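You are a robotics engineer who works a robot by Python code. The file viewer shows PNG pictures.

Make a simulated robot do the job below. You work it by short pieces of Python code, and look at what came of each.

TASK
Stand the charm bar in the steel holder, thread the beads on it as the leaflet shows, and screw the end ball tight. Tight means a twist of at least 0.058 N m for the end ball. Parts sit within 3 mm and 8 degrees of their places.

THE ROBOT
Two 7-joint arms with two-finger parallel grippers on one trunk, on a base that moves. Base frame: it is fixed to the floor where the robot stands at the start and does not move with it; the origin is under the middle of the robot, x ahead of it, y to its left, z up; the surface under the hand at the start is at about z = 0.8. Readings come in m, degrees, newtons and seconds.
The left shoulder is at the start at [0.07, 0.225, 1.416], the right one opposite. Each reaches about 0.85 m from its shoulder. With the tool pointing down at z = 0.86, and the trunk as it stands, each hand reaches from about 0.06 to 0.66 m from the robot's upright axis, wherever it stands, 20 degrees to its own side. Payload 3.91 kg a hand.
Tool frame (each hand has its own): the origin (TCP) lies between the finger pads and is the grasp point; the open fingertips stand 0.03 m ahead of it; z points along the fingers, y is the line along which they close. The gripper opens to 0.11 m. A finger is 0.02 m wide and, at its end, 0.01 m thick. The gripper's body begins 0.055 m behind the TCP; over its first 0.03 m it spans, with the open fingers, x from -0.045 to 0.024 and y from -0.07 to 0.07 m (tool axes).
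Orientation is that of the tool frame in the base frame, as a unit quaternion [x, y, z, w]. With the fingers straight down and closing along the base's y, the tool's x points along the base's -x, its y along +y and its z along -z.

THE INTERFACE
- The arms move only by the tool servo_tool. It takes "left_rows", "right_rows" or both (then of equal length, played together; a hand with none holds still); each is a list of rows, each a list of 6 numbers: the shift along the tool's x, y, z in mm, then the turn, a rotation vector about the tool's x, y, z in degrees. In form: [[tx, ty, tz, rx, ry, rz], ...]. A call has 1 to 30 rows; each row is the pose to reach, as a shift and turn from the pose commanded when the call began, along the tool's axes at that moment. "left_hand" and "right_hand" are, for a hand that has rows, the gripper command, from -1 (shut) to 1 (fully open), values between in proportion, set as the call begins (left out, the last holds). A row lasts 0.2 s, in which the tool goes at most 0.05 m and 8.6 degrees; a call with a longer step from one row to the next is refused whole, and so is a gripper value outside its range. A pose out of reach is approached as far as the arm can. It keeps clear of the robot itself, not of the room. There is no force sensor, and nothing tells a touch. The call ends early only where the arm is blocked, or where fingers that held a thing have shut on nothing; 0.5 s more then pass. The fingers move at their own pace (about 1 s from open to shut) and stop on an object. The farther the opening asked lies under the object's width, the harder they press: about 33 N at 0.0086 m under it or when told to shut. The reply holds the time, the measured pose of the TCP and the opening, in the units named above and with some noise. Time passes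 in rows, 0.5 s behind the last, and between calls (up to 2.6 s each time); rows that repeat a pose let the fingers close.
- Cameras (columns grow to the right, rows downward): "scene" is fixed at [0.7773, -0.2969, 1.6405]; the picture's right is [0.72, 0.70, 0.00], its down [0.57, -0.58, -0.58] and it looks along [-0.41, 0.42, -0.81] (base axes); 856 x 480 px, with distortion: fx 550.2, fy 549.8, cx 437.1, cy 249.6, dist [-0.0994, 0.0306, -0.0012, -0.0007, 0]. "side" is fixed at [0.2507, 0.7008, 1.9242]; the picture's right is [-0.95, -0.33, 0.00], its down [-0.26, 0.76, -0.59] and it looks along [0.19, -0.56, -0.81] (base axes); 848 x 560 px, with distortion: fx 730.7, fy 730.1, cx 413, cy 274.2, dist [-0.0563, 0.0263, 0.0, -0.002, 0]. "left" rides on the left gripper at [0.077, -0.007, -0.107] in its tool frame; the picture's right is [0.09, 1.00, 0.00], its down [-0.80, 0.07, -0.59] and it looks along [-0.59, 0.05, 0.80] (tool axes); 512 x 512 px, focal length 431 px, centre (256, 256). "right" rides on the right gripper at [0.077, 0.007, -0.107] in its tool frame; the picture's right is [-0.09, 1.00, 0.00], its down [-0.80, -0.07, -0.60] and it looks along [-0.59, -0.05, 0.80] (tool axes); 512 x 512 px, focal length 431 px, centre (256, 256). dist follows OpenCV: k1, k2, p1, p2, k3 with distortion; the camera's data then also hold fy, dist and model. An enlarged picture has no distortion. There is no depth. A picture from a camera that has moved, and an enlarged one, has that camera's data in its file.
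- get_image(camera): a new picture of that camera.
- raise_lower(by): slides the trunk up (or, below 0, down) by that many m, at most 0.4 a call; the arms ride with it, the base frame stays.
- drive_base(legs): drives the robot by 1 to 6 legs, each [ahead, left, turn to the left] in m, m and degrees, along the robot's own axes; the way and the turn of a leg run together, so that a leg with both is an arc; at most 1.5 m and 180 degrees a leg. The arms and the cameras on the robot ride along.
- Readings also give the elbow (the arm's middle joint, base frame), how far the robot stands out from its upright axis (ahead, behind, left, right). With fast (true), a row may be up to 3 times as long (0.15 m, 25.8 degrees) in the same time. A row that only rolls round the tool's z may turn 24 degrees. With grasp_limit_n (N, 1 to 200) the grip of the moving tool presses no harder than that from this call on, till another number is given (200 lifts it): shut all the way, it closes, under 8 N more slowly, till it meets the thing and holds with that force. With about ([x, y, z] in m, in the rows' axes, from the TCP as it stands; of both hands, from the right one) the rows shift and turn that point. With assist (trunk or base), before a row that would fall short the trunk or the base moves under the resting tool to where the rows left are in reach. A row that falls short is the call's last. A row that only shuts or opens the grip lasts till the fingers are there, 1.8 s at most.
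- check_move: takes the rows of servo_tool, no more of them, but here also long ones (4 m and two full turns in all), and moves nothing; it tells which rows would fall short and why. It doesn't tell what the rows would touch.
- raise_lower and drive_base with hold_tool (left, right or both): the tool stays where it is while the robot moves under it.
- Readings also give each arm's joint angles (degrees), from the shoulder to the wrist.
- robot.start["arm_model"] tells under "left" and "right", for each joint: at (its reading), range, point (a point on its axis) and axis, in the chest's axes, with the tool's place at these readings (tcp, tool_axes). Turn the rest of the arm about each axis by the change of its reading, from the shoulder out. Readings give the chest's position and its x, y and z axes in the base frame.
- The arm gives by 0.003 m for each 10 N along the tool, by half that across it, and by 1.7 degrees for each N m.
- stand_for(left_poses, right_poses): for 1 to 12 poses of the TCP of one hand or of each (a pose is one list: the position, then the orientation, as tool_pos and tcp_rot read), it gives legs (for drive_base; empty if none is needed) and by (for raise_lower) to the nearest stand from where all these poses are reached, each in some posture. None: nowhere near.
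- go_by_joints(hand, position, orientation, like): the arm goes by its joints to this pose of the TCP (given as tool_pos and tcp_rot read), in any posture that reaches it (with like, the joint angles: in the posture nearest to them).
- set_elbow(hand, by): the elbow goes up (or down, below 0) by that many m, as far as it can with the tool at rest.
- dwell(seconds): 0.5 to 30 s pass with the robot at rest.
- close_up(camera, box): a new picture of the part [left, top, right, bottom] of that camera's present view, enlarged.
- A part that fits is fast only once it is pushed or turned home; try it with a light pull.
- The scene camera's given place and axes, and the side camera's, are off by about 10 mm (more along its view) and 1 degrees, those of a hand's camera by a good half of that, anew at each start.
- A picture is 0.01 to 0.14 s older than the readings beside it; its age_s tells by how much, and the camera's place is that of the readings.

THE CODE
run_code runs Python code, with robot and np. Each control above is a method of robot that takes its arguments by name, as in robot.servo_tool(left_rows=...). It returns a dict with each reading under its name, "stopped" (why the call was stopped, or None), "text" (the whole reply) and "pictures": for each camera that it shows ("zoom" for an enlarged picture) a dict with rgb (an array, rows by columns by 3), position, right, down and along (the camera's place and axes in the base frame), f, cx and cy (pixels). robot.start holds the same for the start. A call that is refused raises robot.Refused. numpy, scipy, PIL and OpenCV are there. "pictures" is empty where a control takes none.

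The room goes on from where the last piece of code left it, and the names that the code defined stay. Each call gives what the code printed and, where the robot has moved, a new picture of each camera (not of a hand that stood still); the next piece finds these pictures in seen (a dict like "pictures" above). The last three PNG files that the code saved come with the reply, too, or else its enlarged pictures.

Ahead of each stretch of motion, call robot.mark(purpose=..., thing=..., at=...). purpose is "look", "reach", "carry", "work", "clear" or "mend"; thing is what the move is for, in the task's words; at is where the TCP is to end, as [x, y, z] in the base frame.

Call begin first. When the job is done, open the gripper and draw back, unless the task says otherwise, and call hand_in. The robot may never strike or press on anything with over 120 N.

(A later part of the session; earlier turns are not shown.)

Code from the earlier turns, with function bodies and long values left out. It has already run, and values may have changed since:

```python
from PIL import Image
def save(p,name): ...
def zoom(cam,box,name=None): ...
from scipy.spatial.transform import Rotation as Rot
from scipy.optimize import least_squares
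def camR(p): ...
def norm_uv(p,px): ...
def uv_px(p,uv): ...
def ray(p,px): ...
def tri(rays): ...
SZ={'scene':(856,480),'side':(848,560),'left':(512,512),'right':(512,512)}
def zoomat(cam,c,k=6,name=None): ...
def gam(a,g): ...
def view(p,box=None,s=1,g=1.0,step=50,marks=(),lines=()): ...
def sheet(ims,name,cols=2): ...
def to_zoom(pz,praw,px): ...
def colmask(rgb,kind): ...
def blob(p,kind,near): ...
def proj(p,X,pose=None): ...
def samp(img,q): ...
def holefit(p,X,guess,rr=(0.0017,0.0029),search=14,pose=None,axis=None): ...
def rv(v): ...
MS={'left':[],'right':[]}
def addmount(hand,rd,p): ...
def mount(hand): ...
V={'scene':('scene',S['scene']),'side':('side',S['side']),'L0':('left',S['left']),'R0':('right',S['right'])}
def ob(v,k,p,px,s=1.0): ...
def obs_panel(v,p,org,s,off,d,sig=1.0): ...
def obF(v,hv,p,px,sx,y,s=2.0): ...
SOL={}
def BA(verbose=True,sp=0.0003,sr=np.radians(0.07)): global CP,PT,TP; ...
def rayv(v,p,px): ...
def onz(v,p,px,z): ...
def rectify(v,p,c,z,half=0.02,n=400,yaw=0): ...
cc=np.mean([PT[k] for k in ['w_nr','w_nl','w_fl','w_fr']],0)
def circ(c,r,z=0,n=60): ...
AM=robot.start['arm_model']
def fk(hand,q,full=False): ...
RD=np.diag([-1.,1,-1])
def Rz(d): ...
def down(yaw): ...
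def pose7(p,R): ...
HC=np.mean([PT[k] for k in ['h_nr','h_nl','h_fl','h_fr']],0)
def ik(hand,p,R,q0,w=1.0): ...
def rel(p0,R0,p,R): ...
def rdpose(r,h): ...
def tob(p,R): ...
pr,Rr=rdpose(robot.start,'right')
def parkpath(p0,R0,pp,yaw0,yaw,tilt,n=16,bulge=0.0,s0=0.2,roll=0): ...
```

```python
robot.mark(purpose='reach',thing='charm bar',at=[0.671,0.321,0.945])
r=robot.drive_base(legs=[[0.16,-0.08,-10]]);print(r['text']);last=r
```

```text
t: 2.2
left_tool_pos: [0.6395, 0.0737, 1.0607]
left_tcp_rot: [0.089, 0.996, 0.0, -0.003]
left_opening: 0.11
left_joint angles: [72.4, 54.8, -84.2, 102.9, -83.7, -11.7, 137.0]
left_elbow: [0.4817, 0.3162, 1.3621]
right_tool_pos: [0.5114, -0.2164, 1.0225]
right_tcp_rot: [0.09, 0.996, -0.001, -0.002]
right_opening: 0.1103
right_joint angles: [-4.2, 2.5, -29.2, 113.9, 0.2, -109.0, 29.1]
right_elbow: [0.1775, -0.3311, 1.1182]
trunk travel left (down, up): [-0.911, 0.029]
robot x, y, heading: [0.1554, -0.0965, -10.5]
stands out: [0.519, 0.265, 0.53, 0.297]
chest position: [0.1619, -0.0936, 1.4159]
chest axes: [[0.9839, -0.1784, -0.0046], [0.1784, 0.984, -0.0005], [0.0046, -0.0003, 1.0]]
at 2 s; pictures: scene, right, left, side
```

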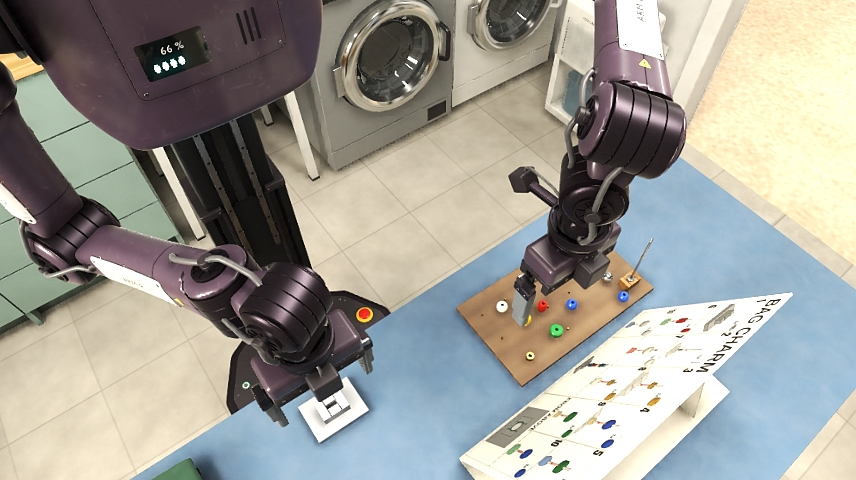

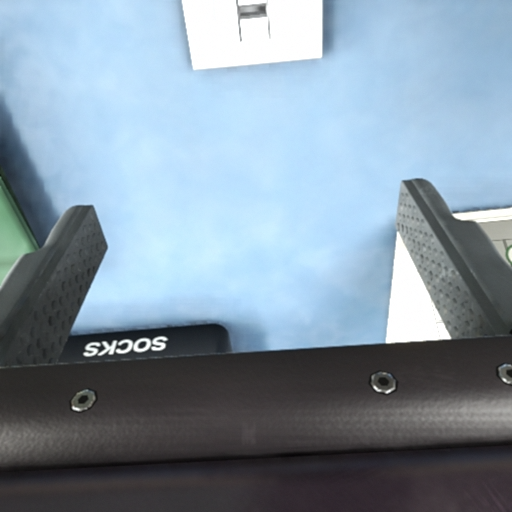

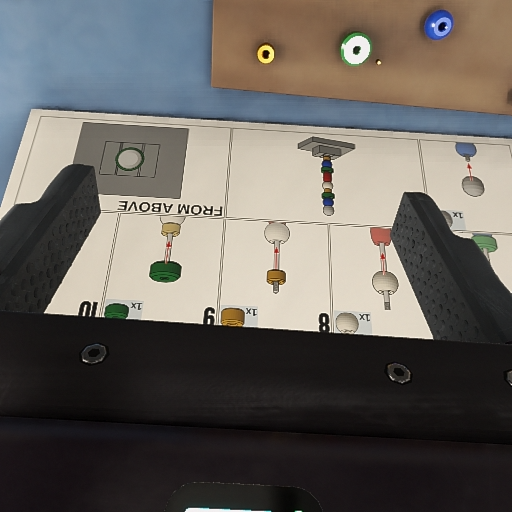

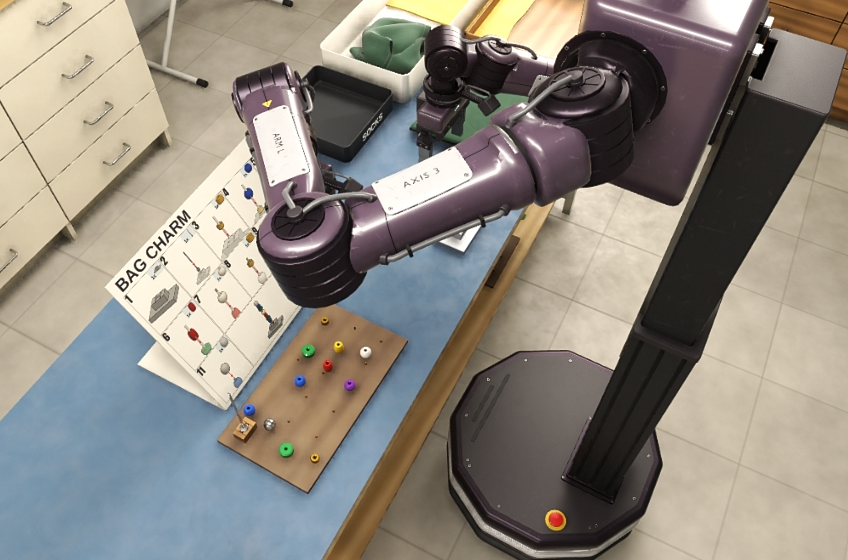

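```python
def newview(name,hand,p=None):
    p=p or robot.get_image(camera=hand)['pictures'][hand];V[name]=(hand,p)
    d=SOL['c',hand];R=camR(p);CP[name]=(R@rv(d[3:]),p['position']+R@d[:3]);return p
def zat(v,X,k=6):
    c,p=V[v];return zoomat(c,proj(p,X,CP[v]),k)
def visible(v,X,m=25):
    c,p=V[v];q=proj(p,X,CP[v]);return m<q[0]<SZ[c][0]-m and m<q[1]<(SZ[c][1]-m if c[0]=='s' else 310)
def obsbeads(v,ks,search=28,thr=.6):
    ims=[]
    for k in ks:
        if not visible(v,PT[k],10): continue
        p=zat(v,PT[k]);g=proj(p,PT[k],CP[v]);ce,r,s,h=holefit(p,PT[k],g,rr=(.0022,.0026),search=search,pose=CP[v])
        print(v,k,(ce-g).round(1),round(r*1e3,2),round(s,2))
        if s>thr: ob(v,k,p,ce,1.0 if k.startswith('gold') else .5)
        ims.append(view(p,(ce[0]-60,ce[1]-60,ce[0]+60,ce[1]+60),s=1.25,marks=[ce],lines=[h],step=0))
    return ims
for h,n in [('left','L1'),('right','R1')]:
    p=newview(n,h,seen[h]);print(p['position'],r['pictures'].get(h,{}).get('position'));addmount(h,r,p);print(MS[h][-1])
ims=obsbeads('L1',['goldB','greenB','blueB'])+obsbeads('side',['white'],14)
sheet(ims,'a.png',6)
zr1=zoomat('right',(254,40));zr2=zoom('right',[180,0,330,150])
sheet([view(zr1,g=2,marks=proj(zr1,[PT['h_fl'],PT['h_fr'],HC],CP['R1'])),view(zr2,g=2,marks=proj(zr2,[PT['p_fl'],PT['p_fr'],HC],CP['R1']))],'b.png')
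sheet([view(zoom('left',[280,130,375,225]),step=0).rotate(180),view(zoom('left',[70,105,195,230]),step=0).rotate(180)],'c.png')
```

```text
[0.5638 0.0817 1.1657] None
(array([[ 0.0867, -0.8   , -0.5937],
       [ 0.9962,  0.07  ,  0.0512],
       [ 0.0006, -0.5959,  0.803 ]]), array([ 0.0765, -0.0056, -0.1045]))
[ 0.4363 -0.1963  1.1277] None
(array([[-0.0866, -0.8011, -0.5922],
       [ 0.9962, -0.0704, -0.0504],
       [-0.0013, -0.5943,  0.8042]]), array([ 0.0779,  0.0061, -0.1049]))
L1 goldB [-0.9 20.4] 2.48 0.82
L1 greenB [-4.2 21.6] 2.48 0.86
L1 blueB [-8.2 24.9] 2.46 0.85
side white [-0.1  0.2] 2.41 0.85
at 2 s; pictures: a.png, b.png, c.png
```

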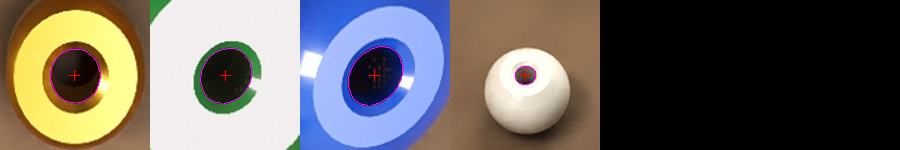

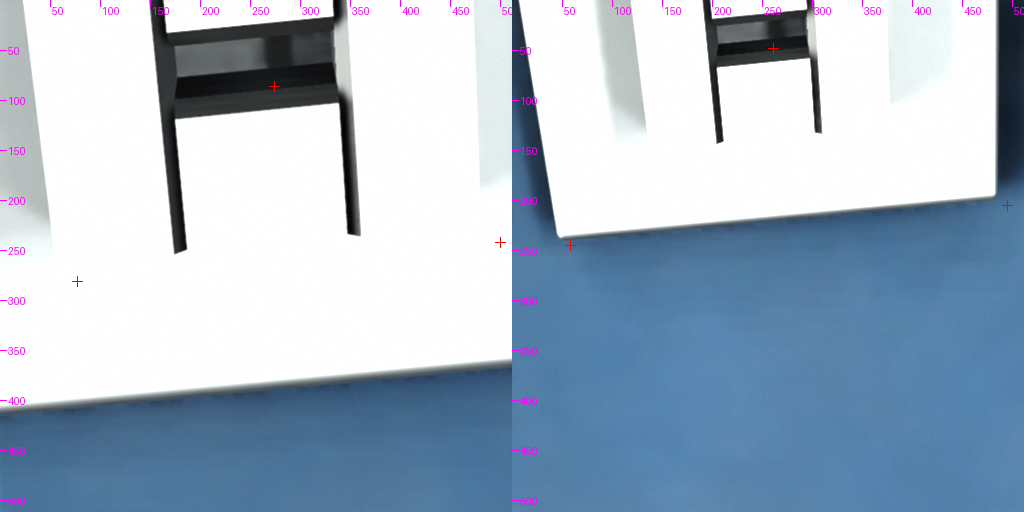

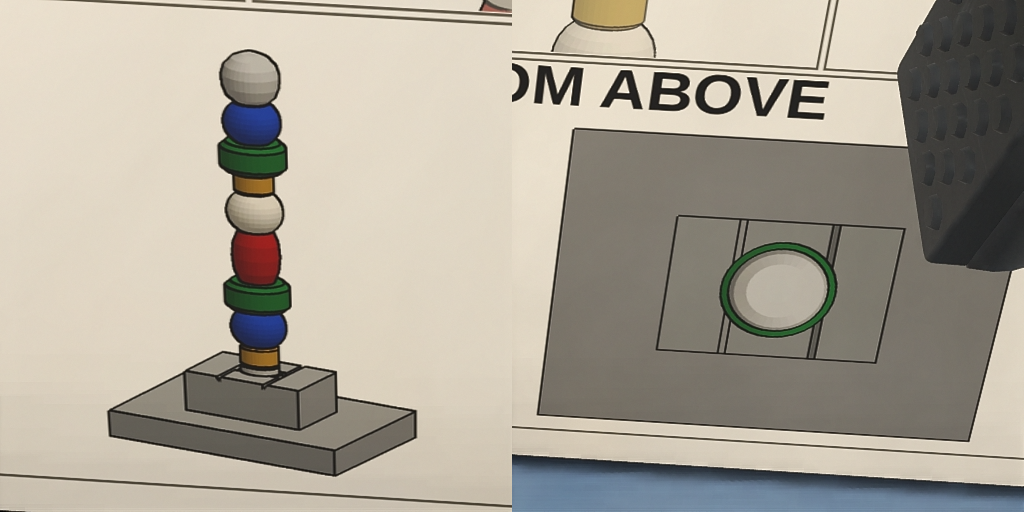

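```python
obs_panel('R1',zr2,(0,0),1,(512,0),dict(p_fr=(558,238),p_fl=(997,196)),1.5)
def mount(hand):
    return Rot.from_matrix(np.array([m[0] for m in MS[hand]])).mean().as_matrix(),np.array([0.077,-0.0067 if hand=='left' else 0.0067,-0.107])
def chest(r): return np.array(r['chest position']),np.array(r['chest axes']).T
Rp=down(80)@rv([0,-np.radians(42),0]);pp=np.r_[HC[:2],0.975]-0.185*(Rz(80)@[1,0,0])
cp,cR=chest(last)
q,e=ik('right',cR.T@(pp-cp),cR.T@Rp,np.array(last['right_joint angles']));print(q,e)
# posture nearest to the present one, with the elbow a little out
q0=np.array(last['right_joint angles'])
def ikn(hand,p,R,qp):
    rg=np.array(AM[hand]['range'])
    def f(q):
        Rq,t=fk(hand,q);return np.r_[(t-p)*1000,Rot.from_matrix(Rq@R.T).as_rotvec()*300,(q-qp)*np.array([1,3,1,1,1,1,.3])*.01]
    o=least_squares(f,qp,bounds=(rg[:,0]+5,rg[:,1]-5));return o.x,np.linalg.norm(o.fun[:6])
qn,e=ikn('right',cR.T@(pp-cp),cR.T@Rp,np.array([0,35,0,105,-30,-80,-30.]));print(qn,e)
for s in np.linspace(0,1,6): print(cp+cR@fk('right',q0+(qn-q0)*s)[1])
robot.mark(purpose='clear',thing='steel holder',at=[float(x) for x in pp])
try:
    r=robot.go_by_joints(hand='right',position=[float(x) for x in pp],orientation=[float(x) for x in Rot.from_matrix(Rp).as_quat()],like=[float(x) for x in qn]);print(r['text']);last=r
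except robot.Refused as ex: print(ex)
```

```text
[ 21.6665  76.943  -61.0039 107.3325 -42.1957  17.3524  18.4952] 0.0009740019492617282
[-12.8998  47.9924  -1.6618 101.6715 -79.      -1.5935   2.6   ] 0.0052083036009135724
[ 0.5083 -0.2177  1.0233]
[ 0.5489 -0.2727  0.9833]
[ 0.5636 -0.3088  0.9574]
[ 0.5457 -0.3327  0.9421]
[ 0.4978 -0.3554  0.9443]
[ 0.4336 -0.3832  0.975 ]
t: 5.8
left_tool_pos: [0.6393, 0.0725, 1.0608]
left_tcp_rot: [0.089, 0.996, 0.0, -0.001]
left_opening: 0.11
left_joint angles: [72.3, 54.8, -84.2, 102.8, -83.6, -11.8, 136.9]
left_elbow: [0.4817, 0.3162, 1.3621]
right_tool_pos: [0.434, -0.3833, 0.975]
right_tcp_rot: [-0.599, 0.715, 0.231, 0.276]
right_opening: 0.1103
right_joint angles: [-13.1, 51.2, -4.3, 102.5, -75.6, 1.0, 3.6]
right_elbow: [0.1196, -0.5505, 1.2252]
trunk travel left (down, up): [-0.911, 0.029]
robot x, y, heading: [0.1554, -0.0965, -10.5]
stands out: [0.517, 0.265, 0.529, 0.533]
chest position: [0.1576, -0.0949, 1.4156]
chest axes: [[0.984, -0.1782, -0.0031], [0.1782, 0.984, 0.0003], [0.003, -0.0009, 1.0]]
at 6 s; pictures: scene, right, side
```

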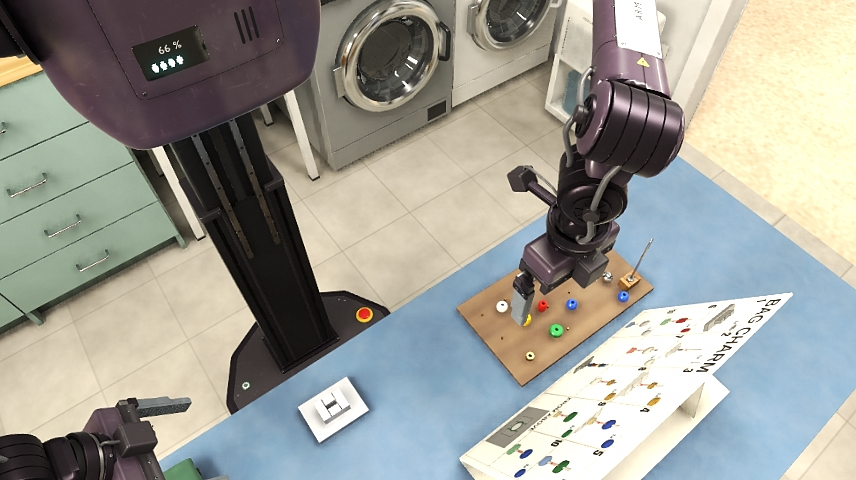

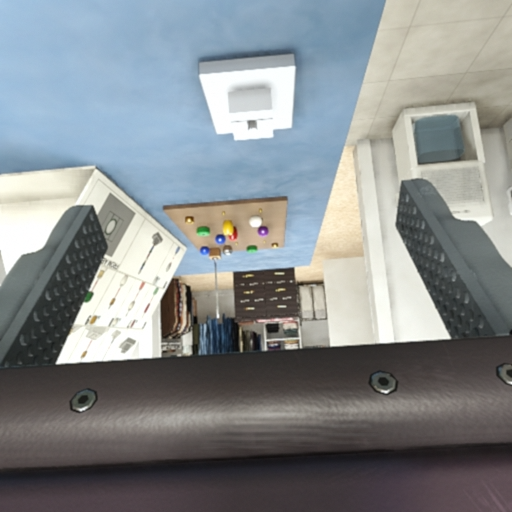

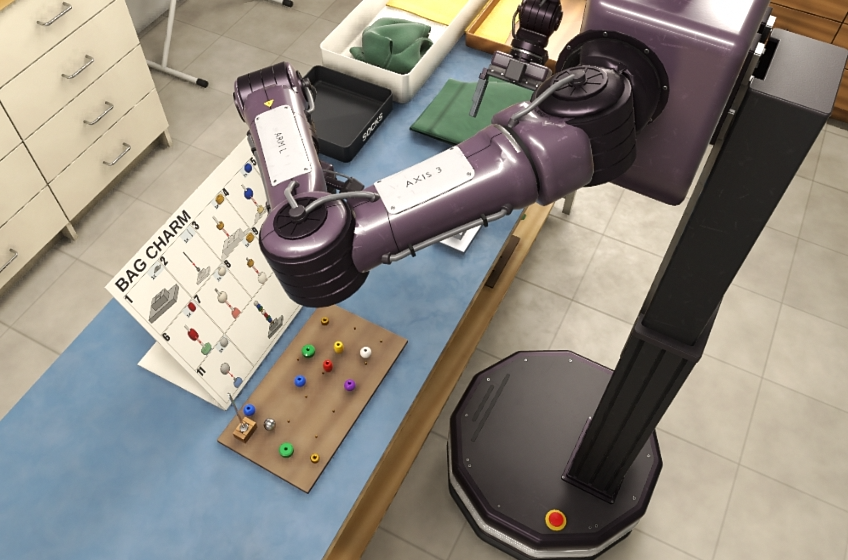

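```python
p=newview('L2','left');addmount('left',last,p);print(p['position'],MS['left'][-1][1])
obsbeads('L2',['goldB','greenB','blueB'])
p=newview('R2','right');addmount('right',last,p);print(MS['right'][-1][1])
zR2=zoom('right',[190,40,305,155]);zR2b=zoom('right',[180,205,290,315])
CMD=dict(p=np.array([0.6393,0.0728,1.0605]),R=down(-10.25),yaw=-10.25)
LOG=[]
def gcmd(w): return float(np.clip(2*w/0.11-1,-1,1))
def send(path,grip=None,limit=None,check=False,**kw):
    global last
    rows=[rel(CMD['p'],CMD['R'],p,R) for p,R in path]
    if check: 
        t=robot.check_move(left_rows=rows)['text']
        if 'every row' not in t: raise Exception(t)
    if grip is not None: kw['left_hand']=gcmd(grip)
    if limit is not None: kw['grasp_limit_n']=limit
    r=robot.servo_tool(left_rows=rows,**kw);last=r
    CMD['p'],CMD['R']=np.array(path[-1][0]),path[-1][1]
    pm,Rm=rdpose(r,'left');e=(pm-CMD['p'])*1e3;er=np.degrees(Rot.from_matrix(Rm@CMD['R'].T).as_rotvec())
    LOG.append((CMD['p'].copy(),CMD['R'].copy(),e,er))
    if 'left' in r['pictures']: addmount('left',r,r['pictures']['left'])
    print('t',r['t'],'rows',len(rows),'pos',pm,'err mm',e.round(1),'deg',er.round(2),'open',r['left_opening'],'q',r['left_joint angles'],'trunk',r['trunk travel left (down, up)'][1],'STOP' if r['stopped'] else '',r['stopped'] or '')
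    if r['stopped']: print(r['text']); raise Exception('stopped')
    return r
def smooth(pts,yaw=None,v=0.04,vr=8.0,rad=0.03,n=None,ys=(0,1)):
    P=[CMD['p']]+[np.array(x,float) for x in pts];D=[P[0]]
    for i in range(1,len(P)-1):
        a,b,c=P[i-1:i+2];la,lc=np.linalg.norm(a-b),np.linalg.norm(c-b)
        ri=rad[i-1] if np.ndim(rad) else rad
        ra,rc=ri if np.ndim(ri) else (ri,ri)
        A=b+(a-b)/la*min(ra,la*(1 if i==1 else .5));C=b+(c-b)/lc*min(rc,lc*(1 if i==len(P)-2 else .5))
        D+=[(1-s)**2*A+2*s*(1-s)*b+s*s*C for s in np.linspace(0,1,12)]
    D=np.array(D+[P[-1]]);L=np.r_[0,np.cumsum(np.linalg.norm(np.diff(D,axis=0),axis=1)+1e-9)]
    y0=CMD['yaw'];y1=y0 if yaw is None else yaw
    def prof(n):
        w=np.minimum(1,np.minimum(np.arange(1,n+1),np.arange(n,0,-1))/3);return np.cumsum(w)/w.sum()
    def yawp(s): return y0+(y1-y0)*np.clip((s-ys[0])/(ys[1]-ys[0]),0,1)
    if n is None:
        n=1
        while np.diff(np.r_[0,prof(n)]).max()*L[-1]>v or abs(np.diff(np.r_[y0,yawp(prof(n))])).max()>vr: n+=1
    return [(np.array([np.interp(s*L[-1],L,D[:,j]) for j in range(3)]),down(yawp(s))) for s in prof(n)],y1
def go(pts,yaw=None,grip=None,limit=None,check=False,**k):
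    path,y1=smooth(pts,yaw,**k);r=send(path,grip,limit,check);CMD['yaw']=y1;return r
def mark(pu,th,at): robot.mark(purpose=pu,thing=th,at=[round(float(x),4) for x in at])
YAW=-100.15
BA(verbose=['c','v','tip'],sp=.0007,sr=np.radians(.12))
mark('reach','charm bar',[*PT['tip'][:2],0.945])
r=go([[*PT['tip'][:2],1.0]],yaw=YAW,grip=0.026,check=True)
print(r['pictures'].keys())
```

```text
[0.5613 0.0817 1.1678] [ 0.0786 -0.0048 -0.1068]
L2 goldB [-3.  11.6] 2.49 0.82
L2 greenB [-3.3 12.5] 2.49 0.87
L2 blueB [-4.4 14.5] 2.48 0.84
[ 0.0768  0.0068 -0.1067]
rms 0.3141024007949751 []
('c', 'scene') [  3.27  -4.05 -12.09  -7.53   5.64   0.46] [1.72 1.92 1.69 2.2  1.96 1.57]
('c', 'side') [-1.16 -1.57 -2.8   0.18  0.84  1.76] [2.63 2.75 2.56 2.06 2.1  1.71]
('c', 'left') [ 3.47 -0.08 -3.8  -4.03 -5.54 -3.31] [0.44 0.44 0.52 2.45 2.41 0.99]
('c', 'right') [ 1.21 -4.51 -4.49 -1.73 10.9   2.69] [0.49 0.53 0.53 3.07 2.66 1.07]
('v', 'L0') [ 0.55 -0.07 -0.15 -0.93 -1.18 -1.09] [0.53 0.57 0.5  1.72 1.85 1.28]
('v', 'R0') [-0.89 -0.38  0.08  0.45  0.6  -0.29] [0.59 0.5  0.58 1.89 1.93 1.66]
('v', 'L1') [-0.66 -0.24  0.37 -0.18  1.38  1.  ] [0.57 0.5  0.53 1.76 1.93 1.4 ]
('v', 'R1') [ 0.86  0.74  0.11  1.46 -1.52 -0.45] [0.63 0.65 0.67 2.07 2.07 2.02]
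('v', 'L2') [ 0.09 -0.02 -0.49 -0.7  -0.31  0.49] [0.54 0.5  0.53 1.77 1.85 1.39]
('v', 'R2') [-0. -0.  0. -0. -0. -0.] [0.7  0.7  0.7  2.09 2.09 2.09]
('p', 'tip') [671.63 323.13 947.52] [0.7  0.83 0.83]
t 9.7 rows 14 pos [0.6692 0.321  1.0023] err mm [-2.4 -2.1  2.3] deg [0.09 0.07 0.01] open 0.0262 q [80.8, 73.4, -107.3, 80.0, -63.7, 1.7, 7.5] trunk 0.029  
dict_keys([])
at 10 s; pictures: scene, left, side, 119_zoom.png, 121_zoom.png, 122_zoom.png
```

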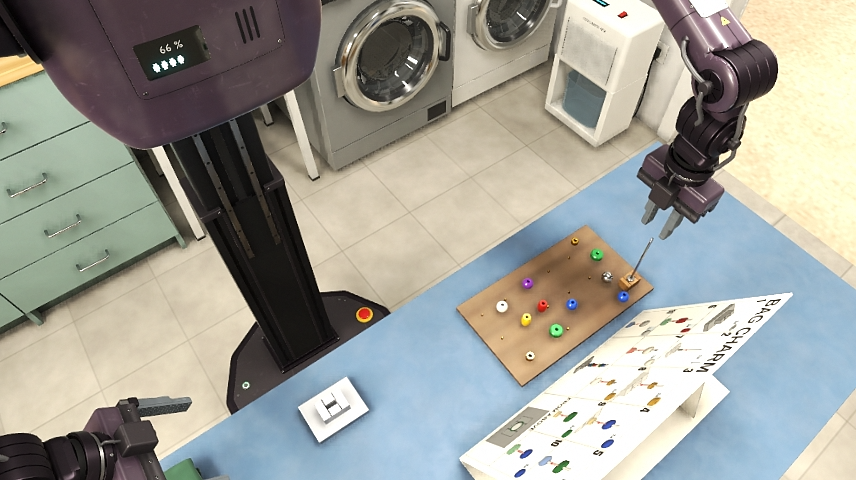

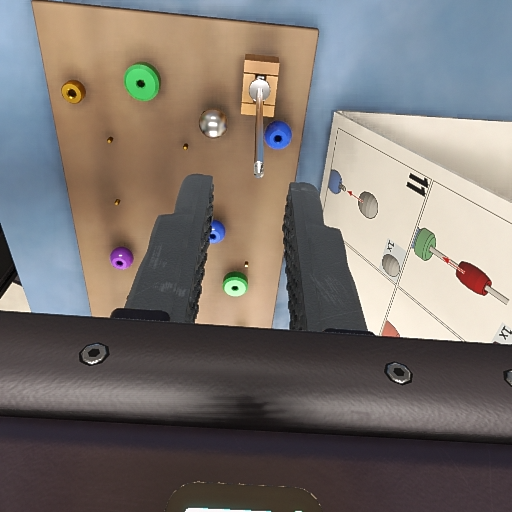

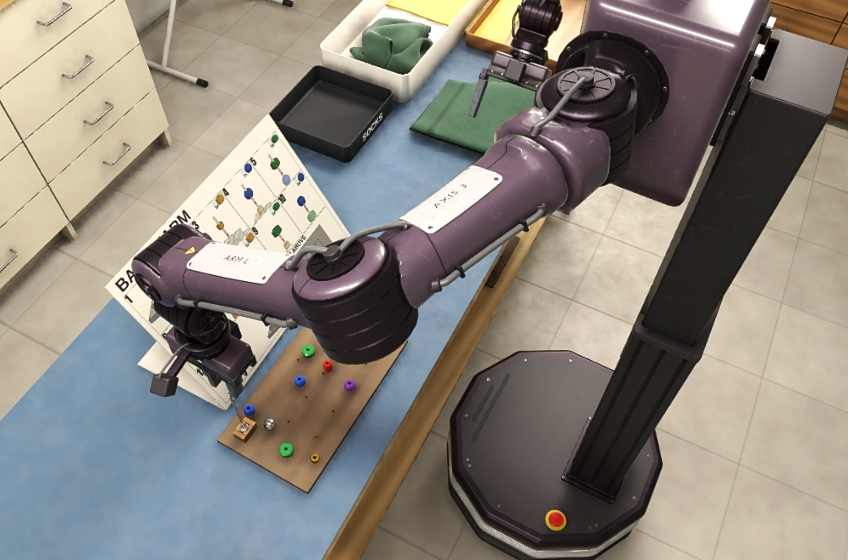

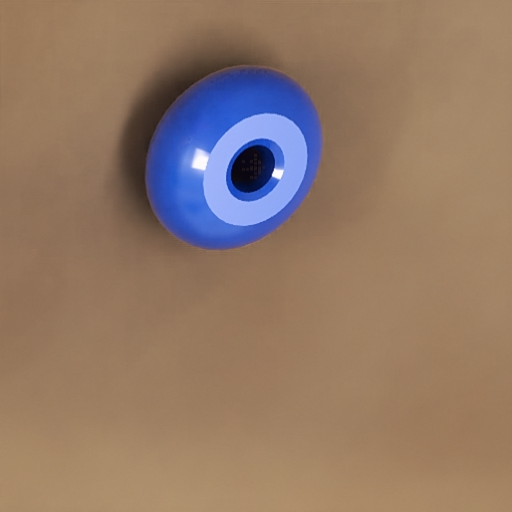

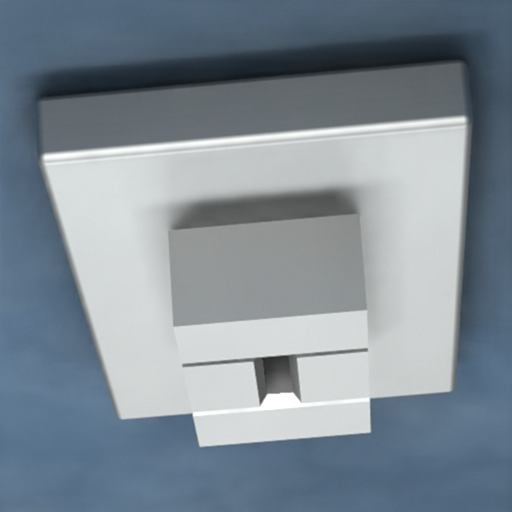

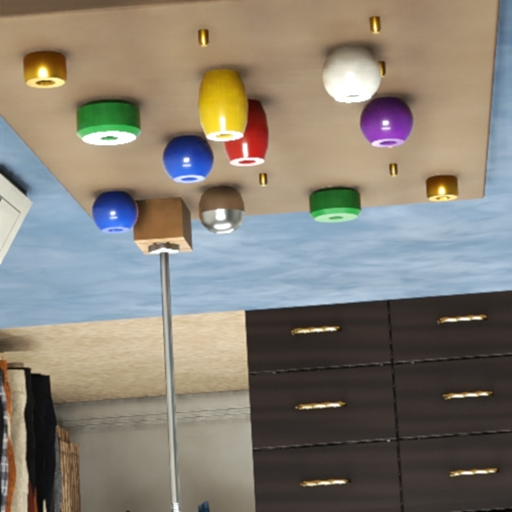

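```python
p=newview('L3','left',seen['left']);addmount('left',last,p);print(MS['left'][-1][1])
ims=obsbeads('L3',['goldA','greenA','blueA','greenB','purple'])
zw=zat('L3',cc);zt=zat('L3',PT['tip']);zf=zoom('left',[175,150,325,300])
W4=['w_nr','w_nl','w_fl','w_fr']
zs=zoomat('scene',(655,228))
sheet([view(zw,marks=proj(zw,[PT[k] for k in W4],CP['L3'])),view(zt,marks=[proj(zt,PT['tip'],CP['L3'])]),view(zf,g=.6),view(zs,(300,112,556,368),s=2,step=20)],'a.png')
sheet(ims,'b.png',6)
```

```text
[ 0.0797 -0.0085 -0.1074]
L3 goldA [-5.4 -0.1] 2.54 0.68
L3 greenA [-3.1 -0.1] 2.53 0.85
L3 blueA [1.4 4.2] 2.51 0.81
L3 greenB [-1.2  6. ] 2.5 0.88
L3 purple [-3.6  3.1] 2.5 0.82
at 10 s; pictures: a.png, b.png
```

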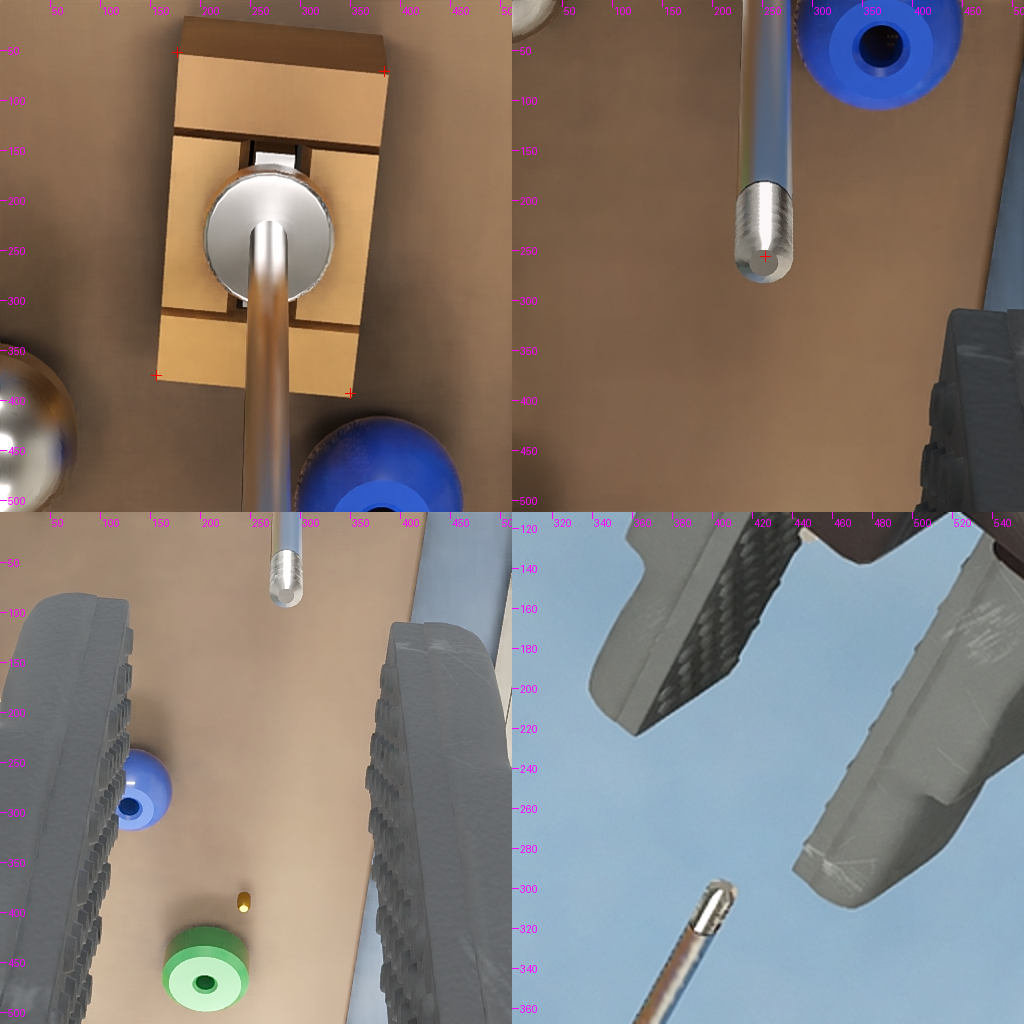

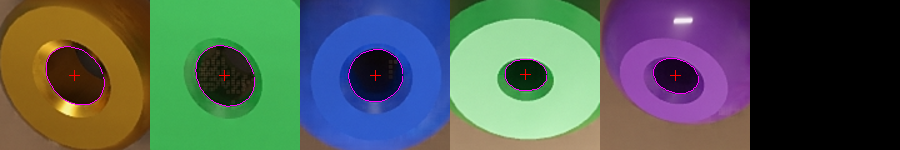

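```python
obs_panel('L3',zw,(0,0),1,(0,0),dict(w_nl=(179,53),w_fl=(388,73),w_fr=(351,398),w_nr=(156,379)),1.0)
ob('L3','tip',zt,(251.8,262.5),.7)
obF('L3','L3',zf,(128,87.5),1,-.0131,1.2);obF('L3','L3',zf,(391.5,110),1,.0131,1.2)
obF('scene','L3',zs,((636-512)/2+300,(737-512)/2+112),-1,-.0131,1);obF('scene','L3',zs,((792-512)/2+300,(870-512)/2+112),-1,.0131,1)
obs_panel('R2',zR2,(0,0),1,(0,0),dict(h_fr=(173.5,326),h_nr=(367,309.5),h_nl=(370.5,432),h_fl=(199.5,446.5),hb_nr=(358.5,213),p_fr=(41,159),p_nr=(469,119),p_nl=(453,391),p_fl=(120,419)),1.0)
BA(sp=.0006,sr=np.radians(.1))
def toolerr(v):
    Rt,tt=TP[v];return tt,(tt-CMD['p'])*1e3,np.degrees(Rot.from_matrix(Rt@CMD['R'].T).as_rotvec())
print(toolerr('L3'),TP['L3'][0].T@(PT['tip']-TP['L3'][1]))
```

```text
rms 0.3435124378428648 []
('c', 'scene') [  2.52  -4.48 -13.11  -7.61   6.34   0.11] [1.3  1.42 1.03 1.55 1.43 0.94]
('c', 'side') [ 0.28 -0.46 -4.24  1.33 -0.18  2.63] [2.12 2.06 1.45 1.51 1.61 1.27]
('c', 'left') [ 3.61 -0.17 -4.26 -4.86 -6.37 -4.08] [0.26 0.29 0.36 1.37 1.42 0.88]
('c', 'right') [ 1.17 -4.79 -5.02 -3.73 11.19  2.73] [0.34 0.39 0.37 2.15 1.83 1.  ]
('v', 'L0') [ 0.36  0.15  0.23 -0.17 -1.5  -1.44] [0.39 0.4  0.39 1.26 1.44 0.96]
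('v', 'R0') [-1.22 -0.5   0.24  0.03  0.64 -0.22] [0.45 0.41 0.44 1.49 1.56 1.3 ]
('v', 'L1') [-0.55 -0.12  0.71  0.45  1.14  0.76] [0.45 0.41 0.47 1.46 1.59 1.17]
('v', 'R1') [ 0.92  0.52  0.13  0.93 -1.46 -0.1 ] [0.53 0.49 0.58 1.66 1.75 1.66]
('v', 'L2') [ 0.21  0.08 -0.1  -0.   -0.48  0.25] [0.43 0.41 0.44 1.45 1.52 1.17]
('v', 'R2') [-0.17  0.11 -0.21  0.    0.11  0.36] [0.48 0.55 0.51 1.58 1.6  1.53]
('v', 'L3') [ 0.29 -0.26 -1.26  0.57  0.8   1.3 ] [0.4  0.44 0.43 1.41 1.4  0.97]
('p', 'ball') [637.73 301.36 816.41] [0.45 0.43 0.63]
('p', 'blueA') [681.89 288.5  822.27] [0.42 0.41 0.56]
('p', 'blueB') [624.08 211.1  822.27] [0.37 0.36 0.54]
('p', 'goldA') [545.56 329.35 815.04] [0.43 0.43 0.56]
('p', 'goldB') [632.44  83.51 815.03] [0.37 0.35 0.56]
('p', 'greenA') [594.49 332.11 818.23] [0.42 0.42 0.54]
('p', 'greenB') [635.01 151.46 818.24] [0.36 0.34 0.54]
('p', 'h_fl') [ 486.75 -181.74  828.51] [0.45 0.48 0.57]
('p', 'h_fr') [ 478.8  -225.9   828.51] [0.45 0.53 0.57]
('p', 'h_nl') [ 454.32 -176.03  828.52] [0.44 0.49 0.57]
('p', 'h_nr') [ 446.48 -220.16  828.51] [0.44 0.5  0.56]
('p', 'hb_fl') [ 486.44 -181.74  810.75] [0.49 0.51 0.75]
('p', 'hb_nl') [ 453.96 -175.9   811.84] [0.73 0.82 1.4 ]
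('p', 'hb_nr') [ 446.62 -220.33  810.58] [0.45 0.53 0.59]
('p', 'p_fl') [ 508.1  -162.98  809.95] [0.45 0.46 0.65]
('p', 'p_fr') [ 492.46 -250.96  810.07] [0.46 0.5  0.58]
('p', 'p_nl') [ 440.53 -151.02  809.97] [0.46 0.48 0.64]
('p', 'p_nr') [ 424.91 -239.1   809.92] [0.45 0.54 0.59]
('p', 'purple') [540.89 190.69 822.22] [0.36 0.34 0.53]
('p', 'red') [589.29 170.17 828.32] [0.35 0.34 0.53]
('p', 'tip') [671.71 323.41 948.04] [0.41 0.45 0.58]
('p', 'w_fl') [685.48 338.17 825.13] [0.44 0.45 0.57]
('p', 'w_fr') [679.5  304.9  825.11] [0.43 0.43 0.57]
('p', 'w_nl') [664.17 341.98 825.09] [0.44 0.45 0.57]
('p', 'w_nr') [658.15 308.84 825.1 ] [0.42 0.42 0.57]
('p', 'wb_nl') [664.08 341.92 807.34] [0.5  0.47 0.68]
('p', 'wb_nr') [658.41 308.92 806.88] [0.45 0.44 0.61]
('p', 'white') [538.22 122.07 822.26] [0.34 0.32 0.53]
('p', 'yellow') [585.72 129.67 828.19] [0.34 0.33 0.52]
('f', 'f') [-0.3   0.71  0.01] [0.05 0.08 0.29]
(array([0.6683, 0.3237, 1.0014]), array([-3.3236,  0.5613,  1.4451]), array([0.0967, 0.013 , 0.0238])) [0.0002 0.0034 0.0534]
at 10 s; pictures: none, as the robot has not moved
```

```python
def rebase(v): CMD['p']=TP[v][1].copy()
def grip(w,limit=None,n=1): return send([(CMD['p'],CMD['R'])]*n,grip=w,limit=limit)
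rebase('L3')
bx=(PT['tip'][:2]*3+np.mean([PT[k] for k in W4],0)[:2])/4;print(bx)
go([[*bx,0.985],[*bx,0.943]],v=0.02,rad=0.008)
grip(0,limit=20)
```

```text
[0.6717 0.3234]
t 10.9 rows 4 pos [0.6713 0.3223 0.9422] err mm [-0.4 -1.1 -0.8] deg [0.1  0.23 0.01] open 0.0262 q [72.9, 67.3, -108.5, 72.0, -55.2, 3.7, 7.1] trunk 0.029  
t 12.3 rows 1 pos [0.6716 0.3224 0.9423] err mm [-0.1 -1.  -0.7] deg [0.03 0.32 0.01] open 0.003 q [72.9, 67.0, -108.5, 71.6, -55.5, 4.0, 6.9] trunk 0.029
at 12 s; pictures: scene, left, side
```

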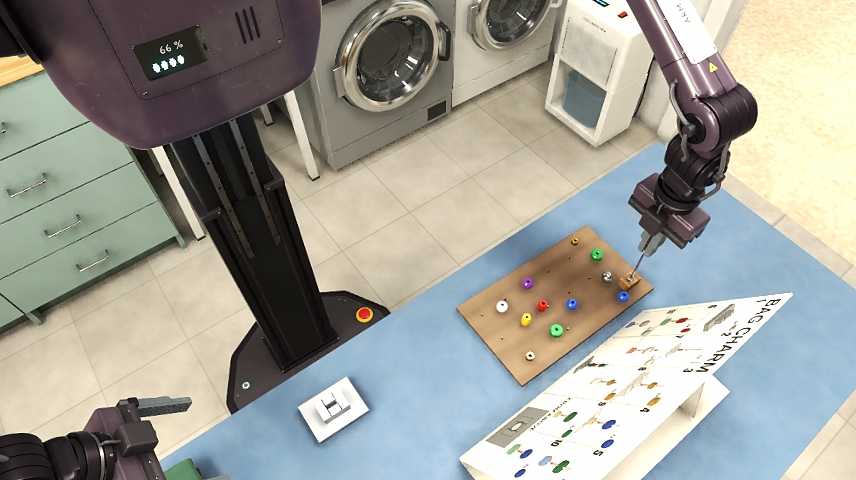

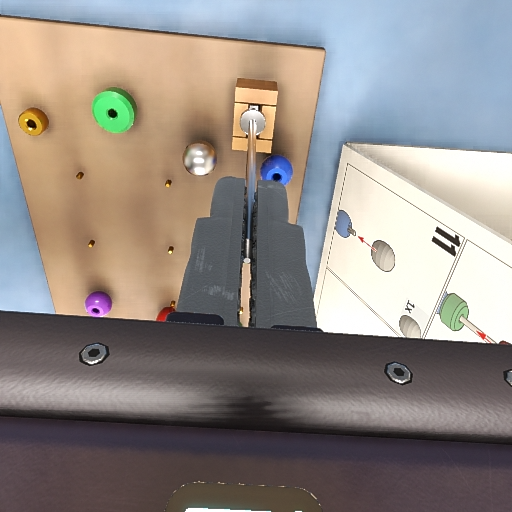

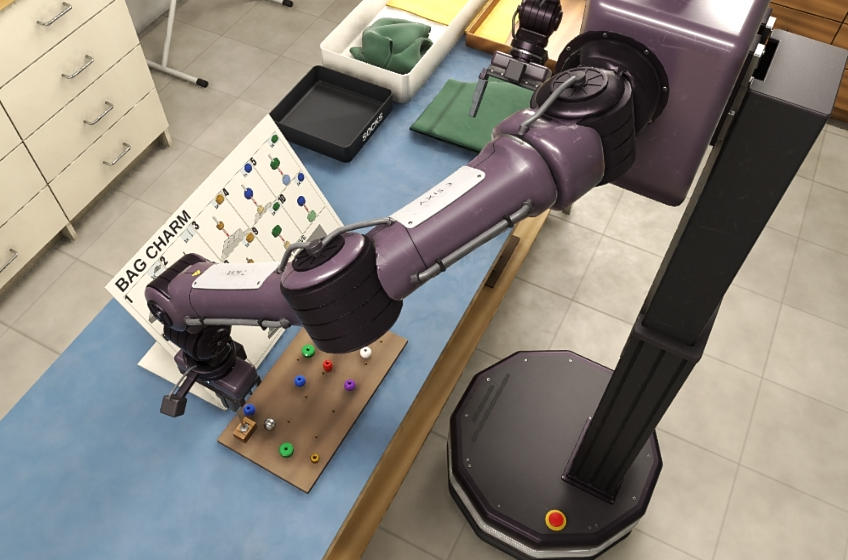

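```python
p=newview('L4','left',seen['left']);addmount('left',last,p);print(MS['left'][-1][1])
ims=obsbeads('L4',['goldA','greenA','blueA','purple'])
cc=np.mean([PT[k] for k in W4],0);HC=np.mean([PT[k] for k in ['h_nr','h_nl','h_fl','h_fr']],0)
BA(verbose=['L4'],sp=.0006,sr=np.radians(.1));print(toolerr('L4'))
zw=zat('L4',cc);zt=zat('L4',PT['tip'])
sheet([view(zw,marks=proj(zw,[PT[k] for k in W4]+[cc+[0,0,.0028]],CP['L4'])),view(zt,marks=[proj(zt,PT['tip'],CP['L4'])])],'a.png')
sheet(ims,'b.png',6)
```

```text
[ 0.0786 -0.0048 -0.1081]
L4 goldA [13.3  7.6] 2.59 0.69
L4 greenA [14.3  8.5] 2.52 0.85
L4 blueA [14.3  9.4] 2.51 0.7
L4 purple [8.2 8.7] 2.49 0.83
rms 0.34064821908954973 []
('v', 'L4') [-1.09  0.33 -0.56  1.55  0.02  0.59] [0.4  0.38 0.38 1.39 1.4  0.91]
(array([0.6724, 0.3238, 0.943 ]), array([ 0.6653,  0.3873, -0.0002]), array([ 0.0095,  0.4008, -0.0287]))
at 12 s; pictures: a.png, b.png
```

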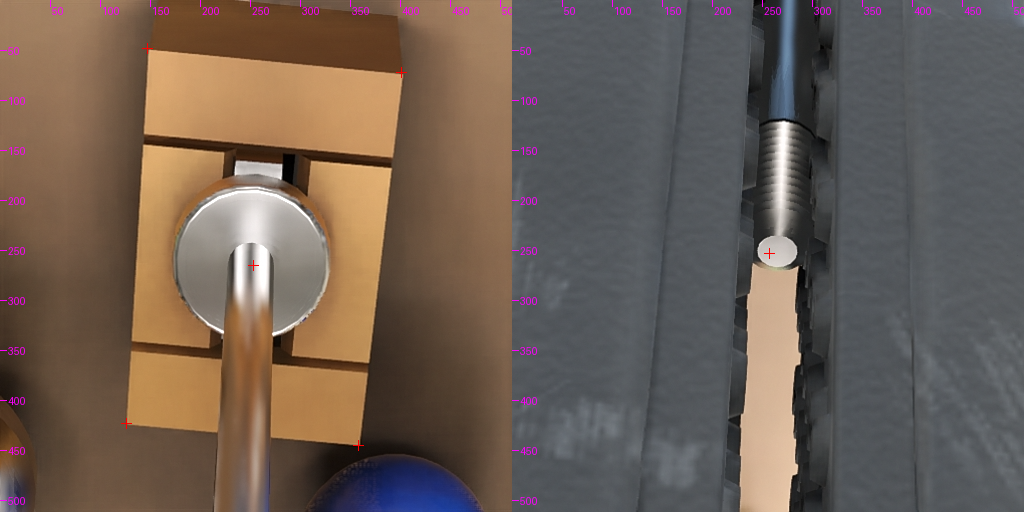

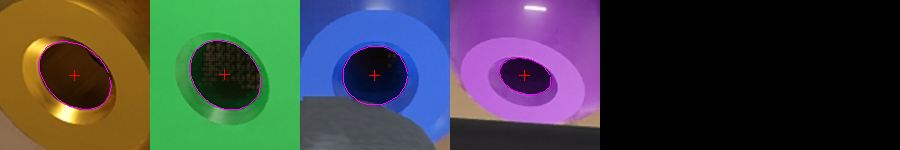

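```python
def tocam(v,X): return (np.array(X)-CP[v][1])@CP[v][0]
def fromcam(v,X): return CP[v][1]+np.array(X)@CP[v][0].T
colC=tocam('L4',onz('L4',zw,(251.5,263.5),cc[2]+.0028));tipC=tocam('L4',onz('L4',zt,(265.5,251.5),PT['tip'][2]))
print(fromcam('L4',colC),fromcam('L4',tipC))
mark('carry','charm bar',[*HC[:2],0.946])
go([[*CMD['p'][:2],0.967]],v=0.012)
go([[*CMD['p'][:2],1.0],[*HC[:2],0.995],[*HC[:2],0.974]],rad=[(0.025,0.05),(0.06,0.02)],v=0.045,check=True)
```

```text
[0.6716 0.3237 0.8279] [0.6724 0.3234 0.9482]
t 13.5 rows 4 pos [0.6739 0.3223 0.9666] err mm [ 2.2 -1.1 -0.4] deg [-0.03  0.57  0.01] open 0.003 q [75.5, 69.1, -107.3, 74.1, -59.2, 3.3, 6.7] trunk 0.029  
t 17.8 rows 16 pos [ 0.4674 -0.2018  0.9729] err mm [ 0.8 -0.8 -1.1] deg [ 0.03  0.32 -0.08] open 0.003 q [77.1, 1.9, -111.6, 94.5, -68.7, -14.5, 92.3] trunk 0.029
at 18 s; pictures: scene, left, side
```

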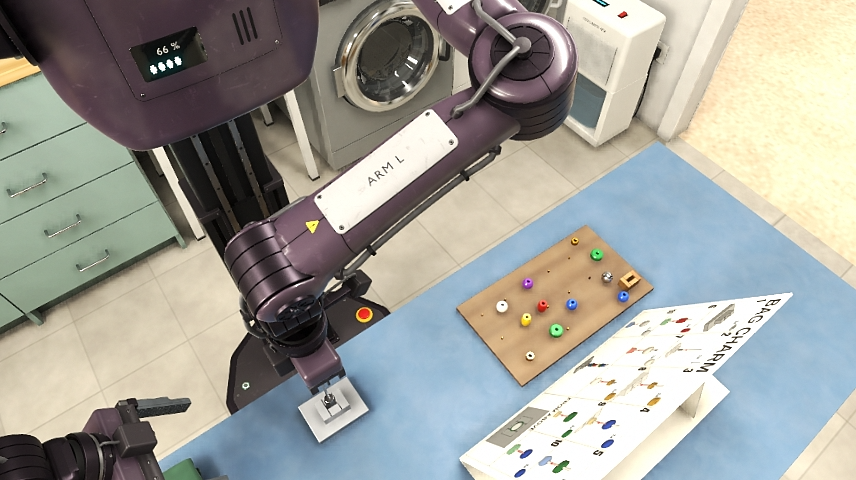

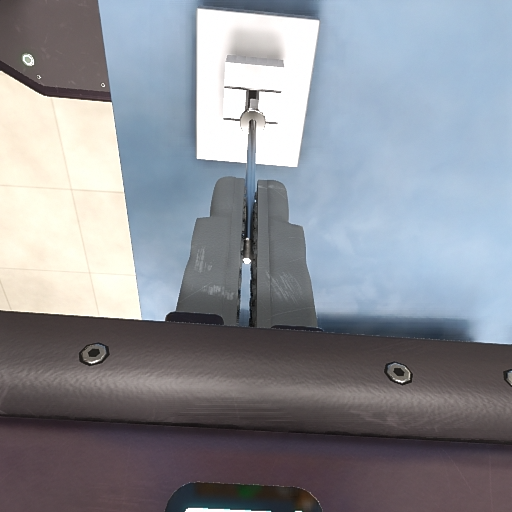

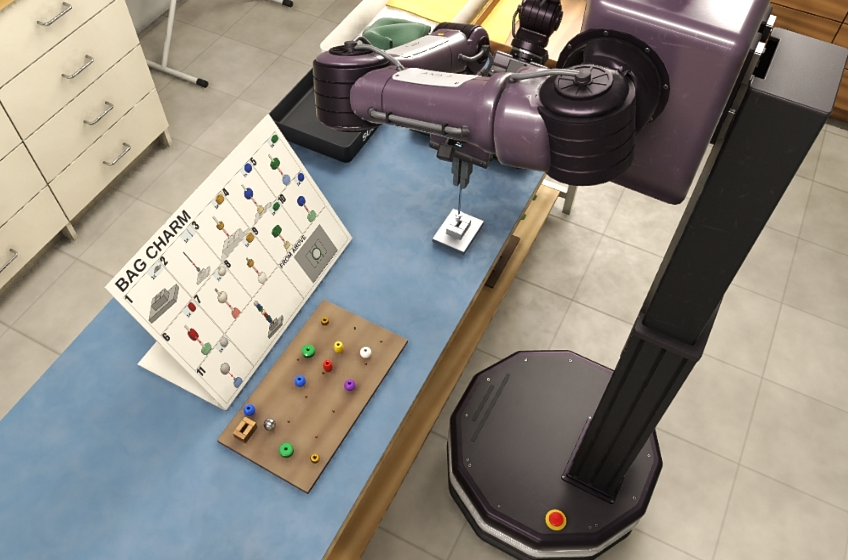

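```python
p=newview('L5','left',seen['left']);addmount('left',last,p)
pR=newview('R3','right');print(pR['position'],V['R2'][1]['position'])
zl=zoom('left',[210,45,295,130]);zl2=zoom('left',[170,0,345,175]);zr=zoom('right',[190,75,305,190])
zsc=zat('scene',HC+[0,0,.02]);zsi=zat('side',HC+[0,0,.04])
H4=['h_nr','h_nl','h_fl','h_fr'];P4=['p_nr','p_nl','p_fl','p_fr']
col=fromcam('L5',colC);print(col)
sheet([view(zl,g=1.5,marks=proj(zl,[PT[k] for k in H4]+[col],CP['L5'])),view(zl2,g=1.5),view(zr,g=1.3)],'a.png')
sheet([view(zsc,(300,112,556,368),s=2,step=20,g=1.5),view(zsi,(296,180,552,436),s=2,step=20,g=1.5)],'b.png')
```

```text
[ 0.4046 -0.5099  1.0031] [ 0.4048 -0.5087  1.0024]
[ 0.4667 -0.1996  0.857 ]
at 18 s; pictures: a.png, b.png
```

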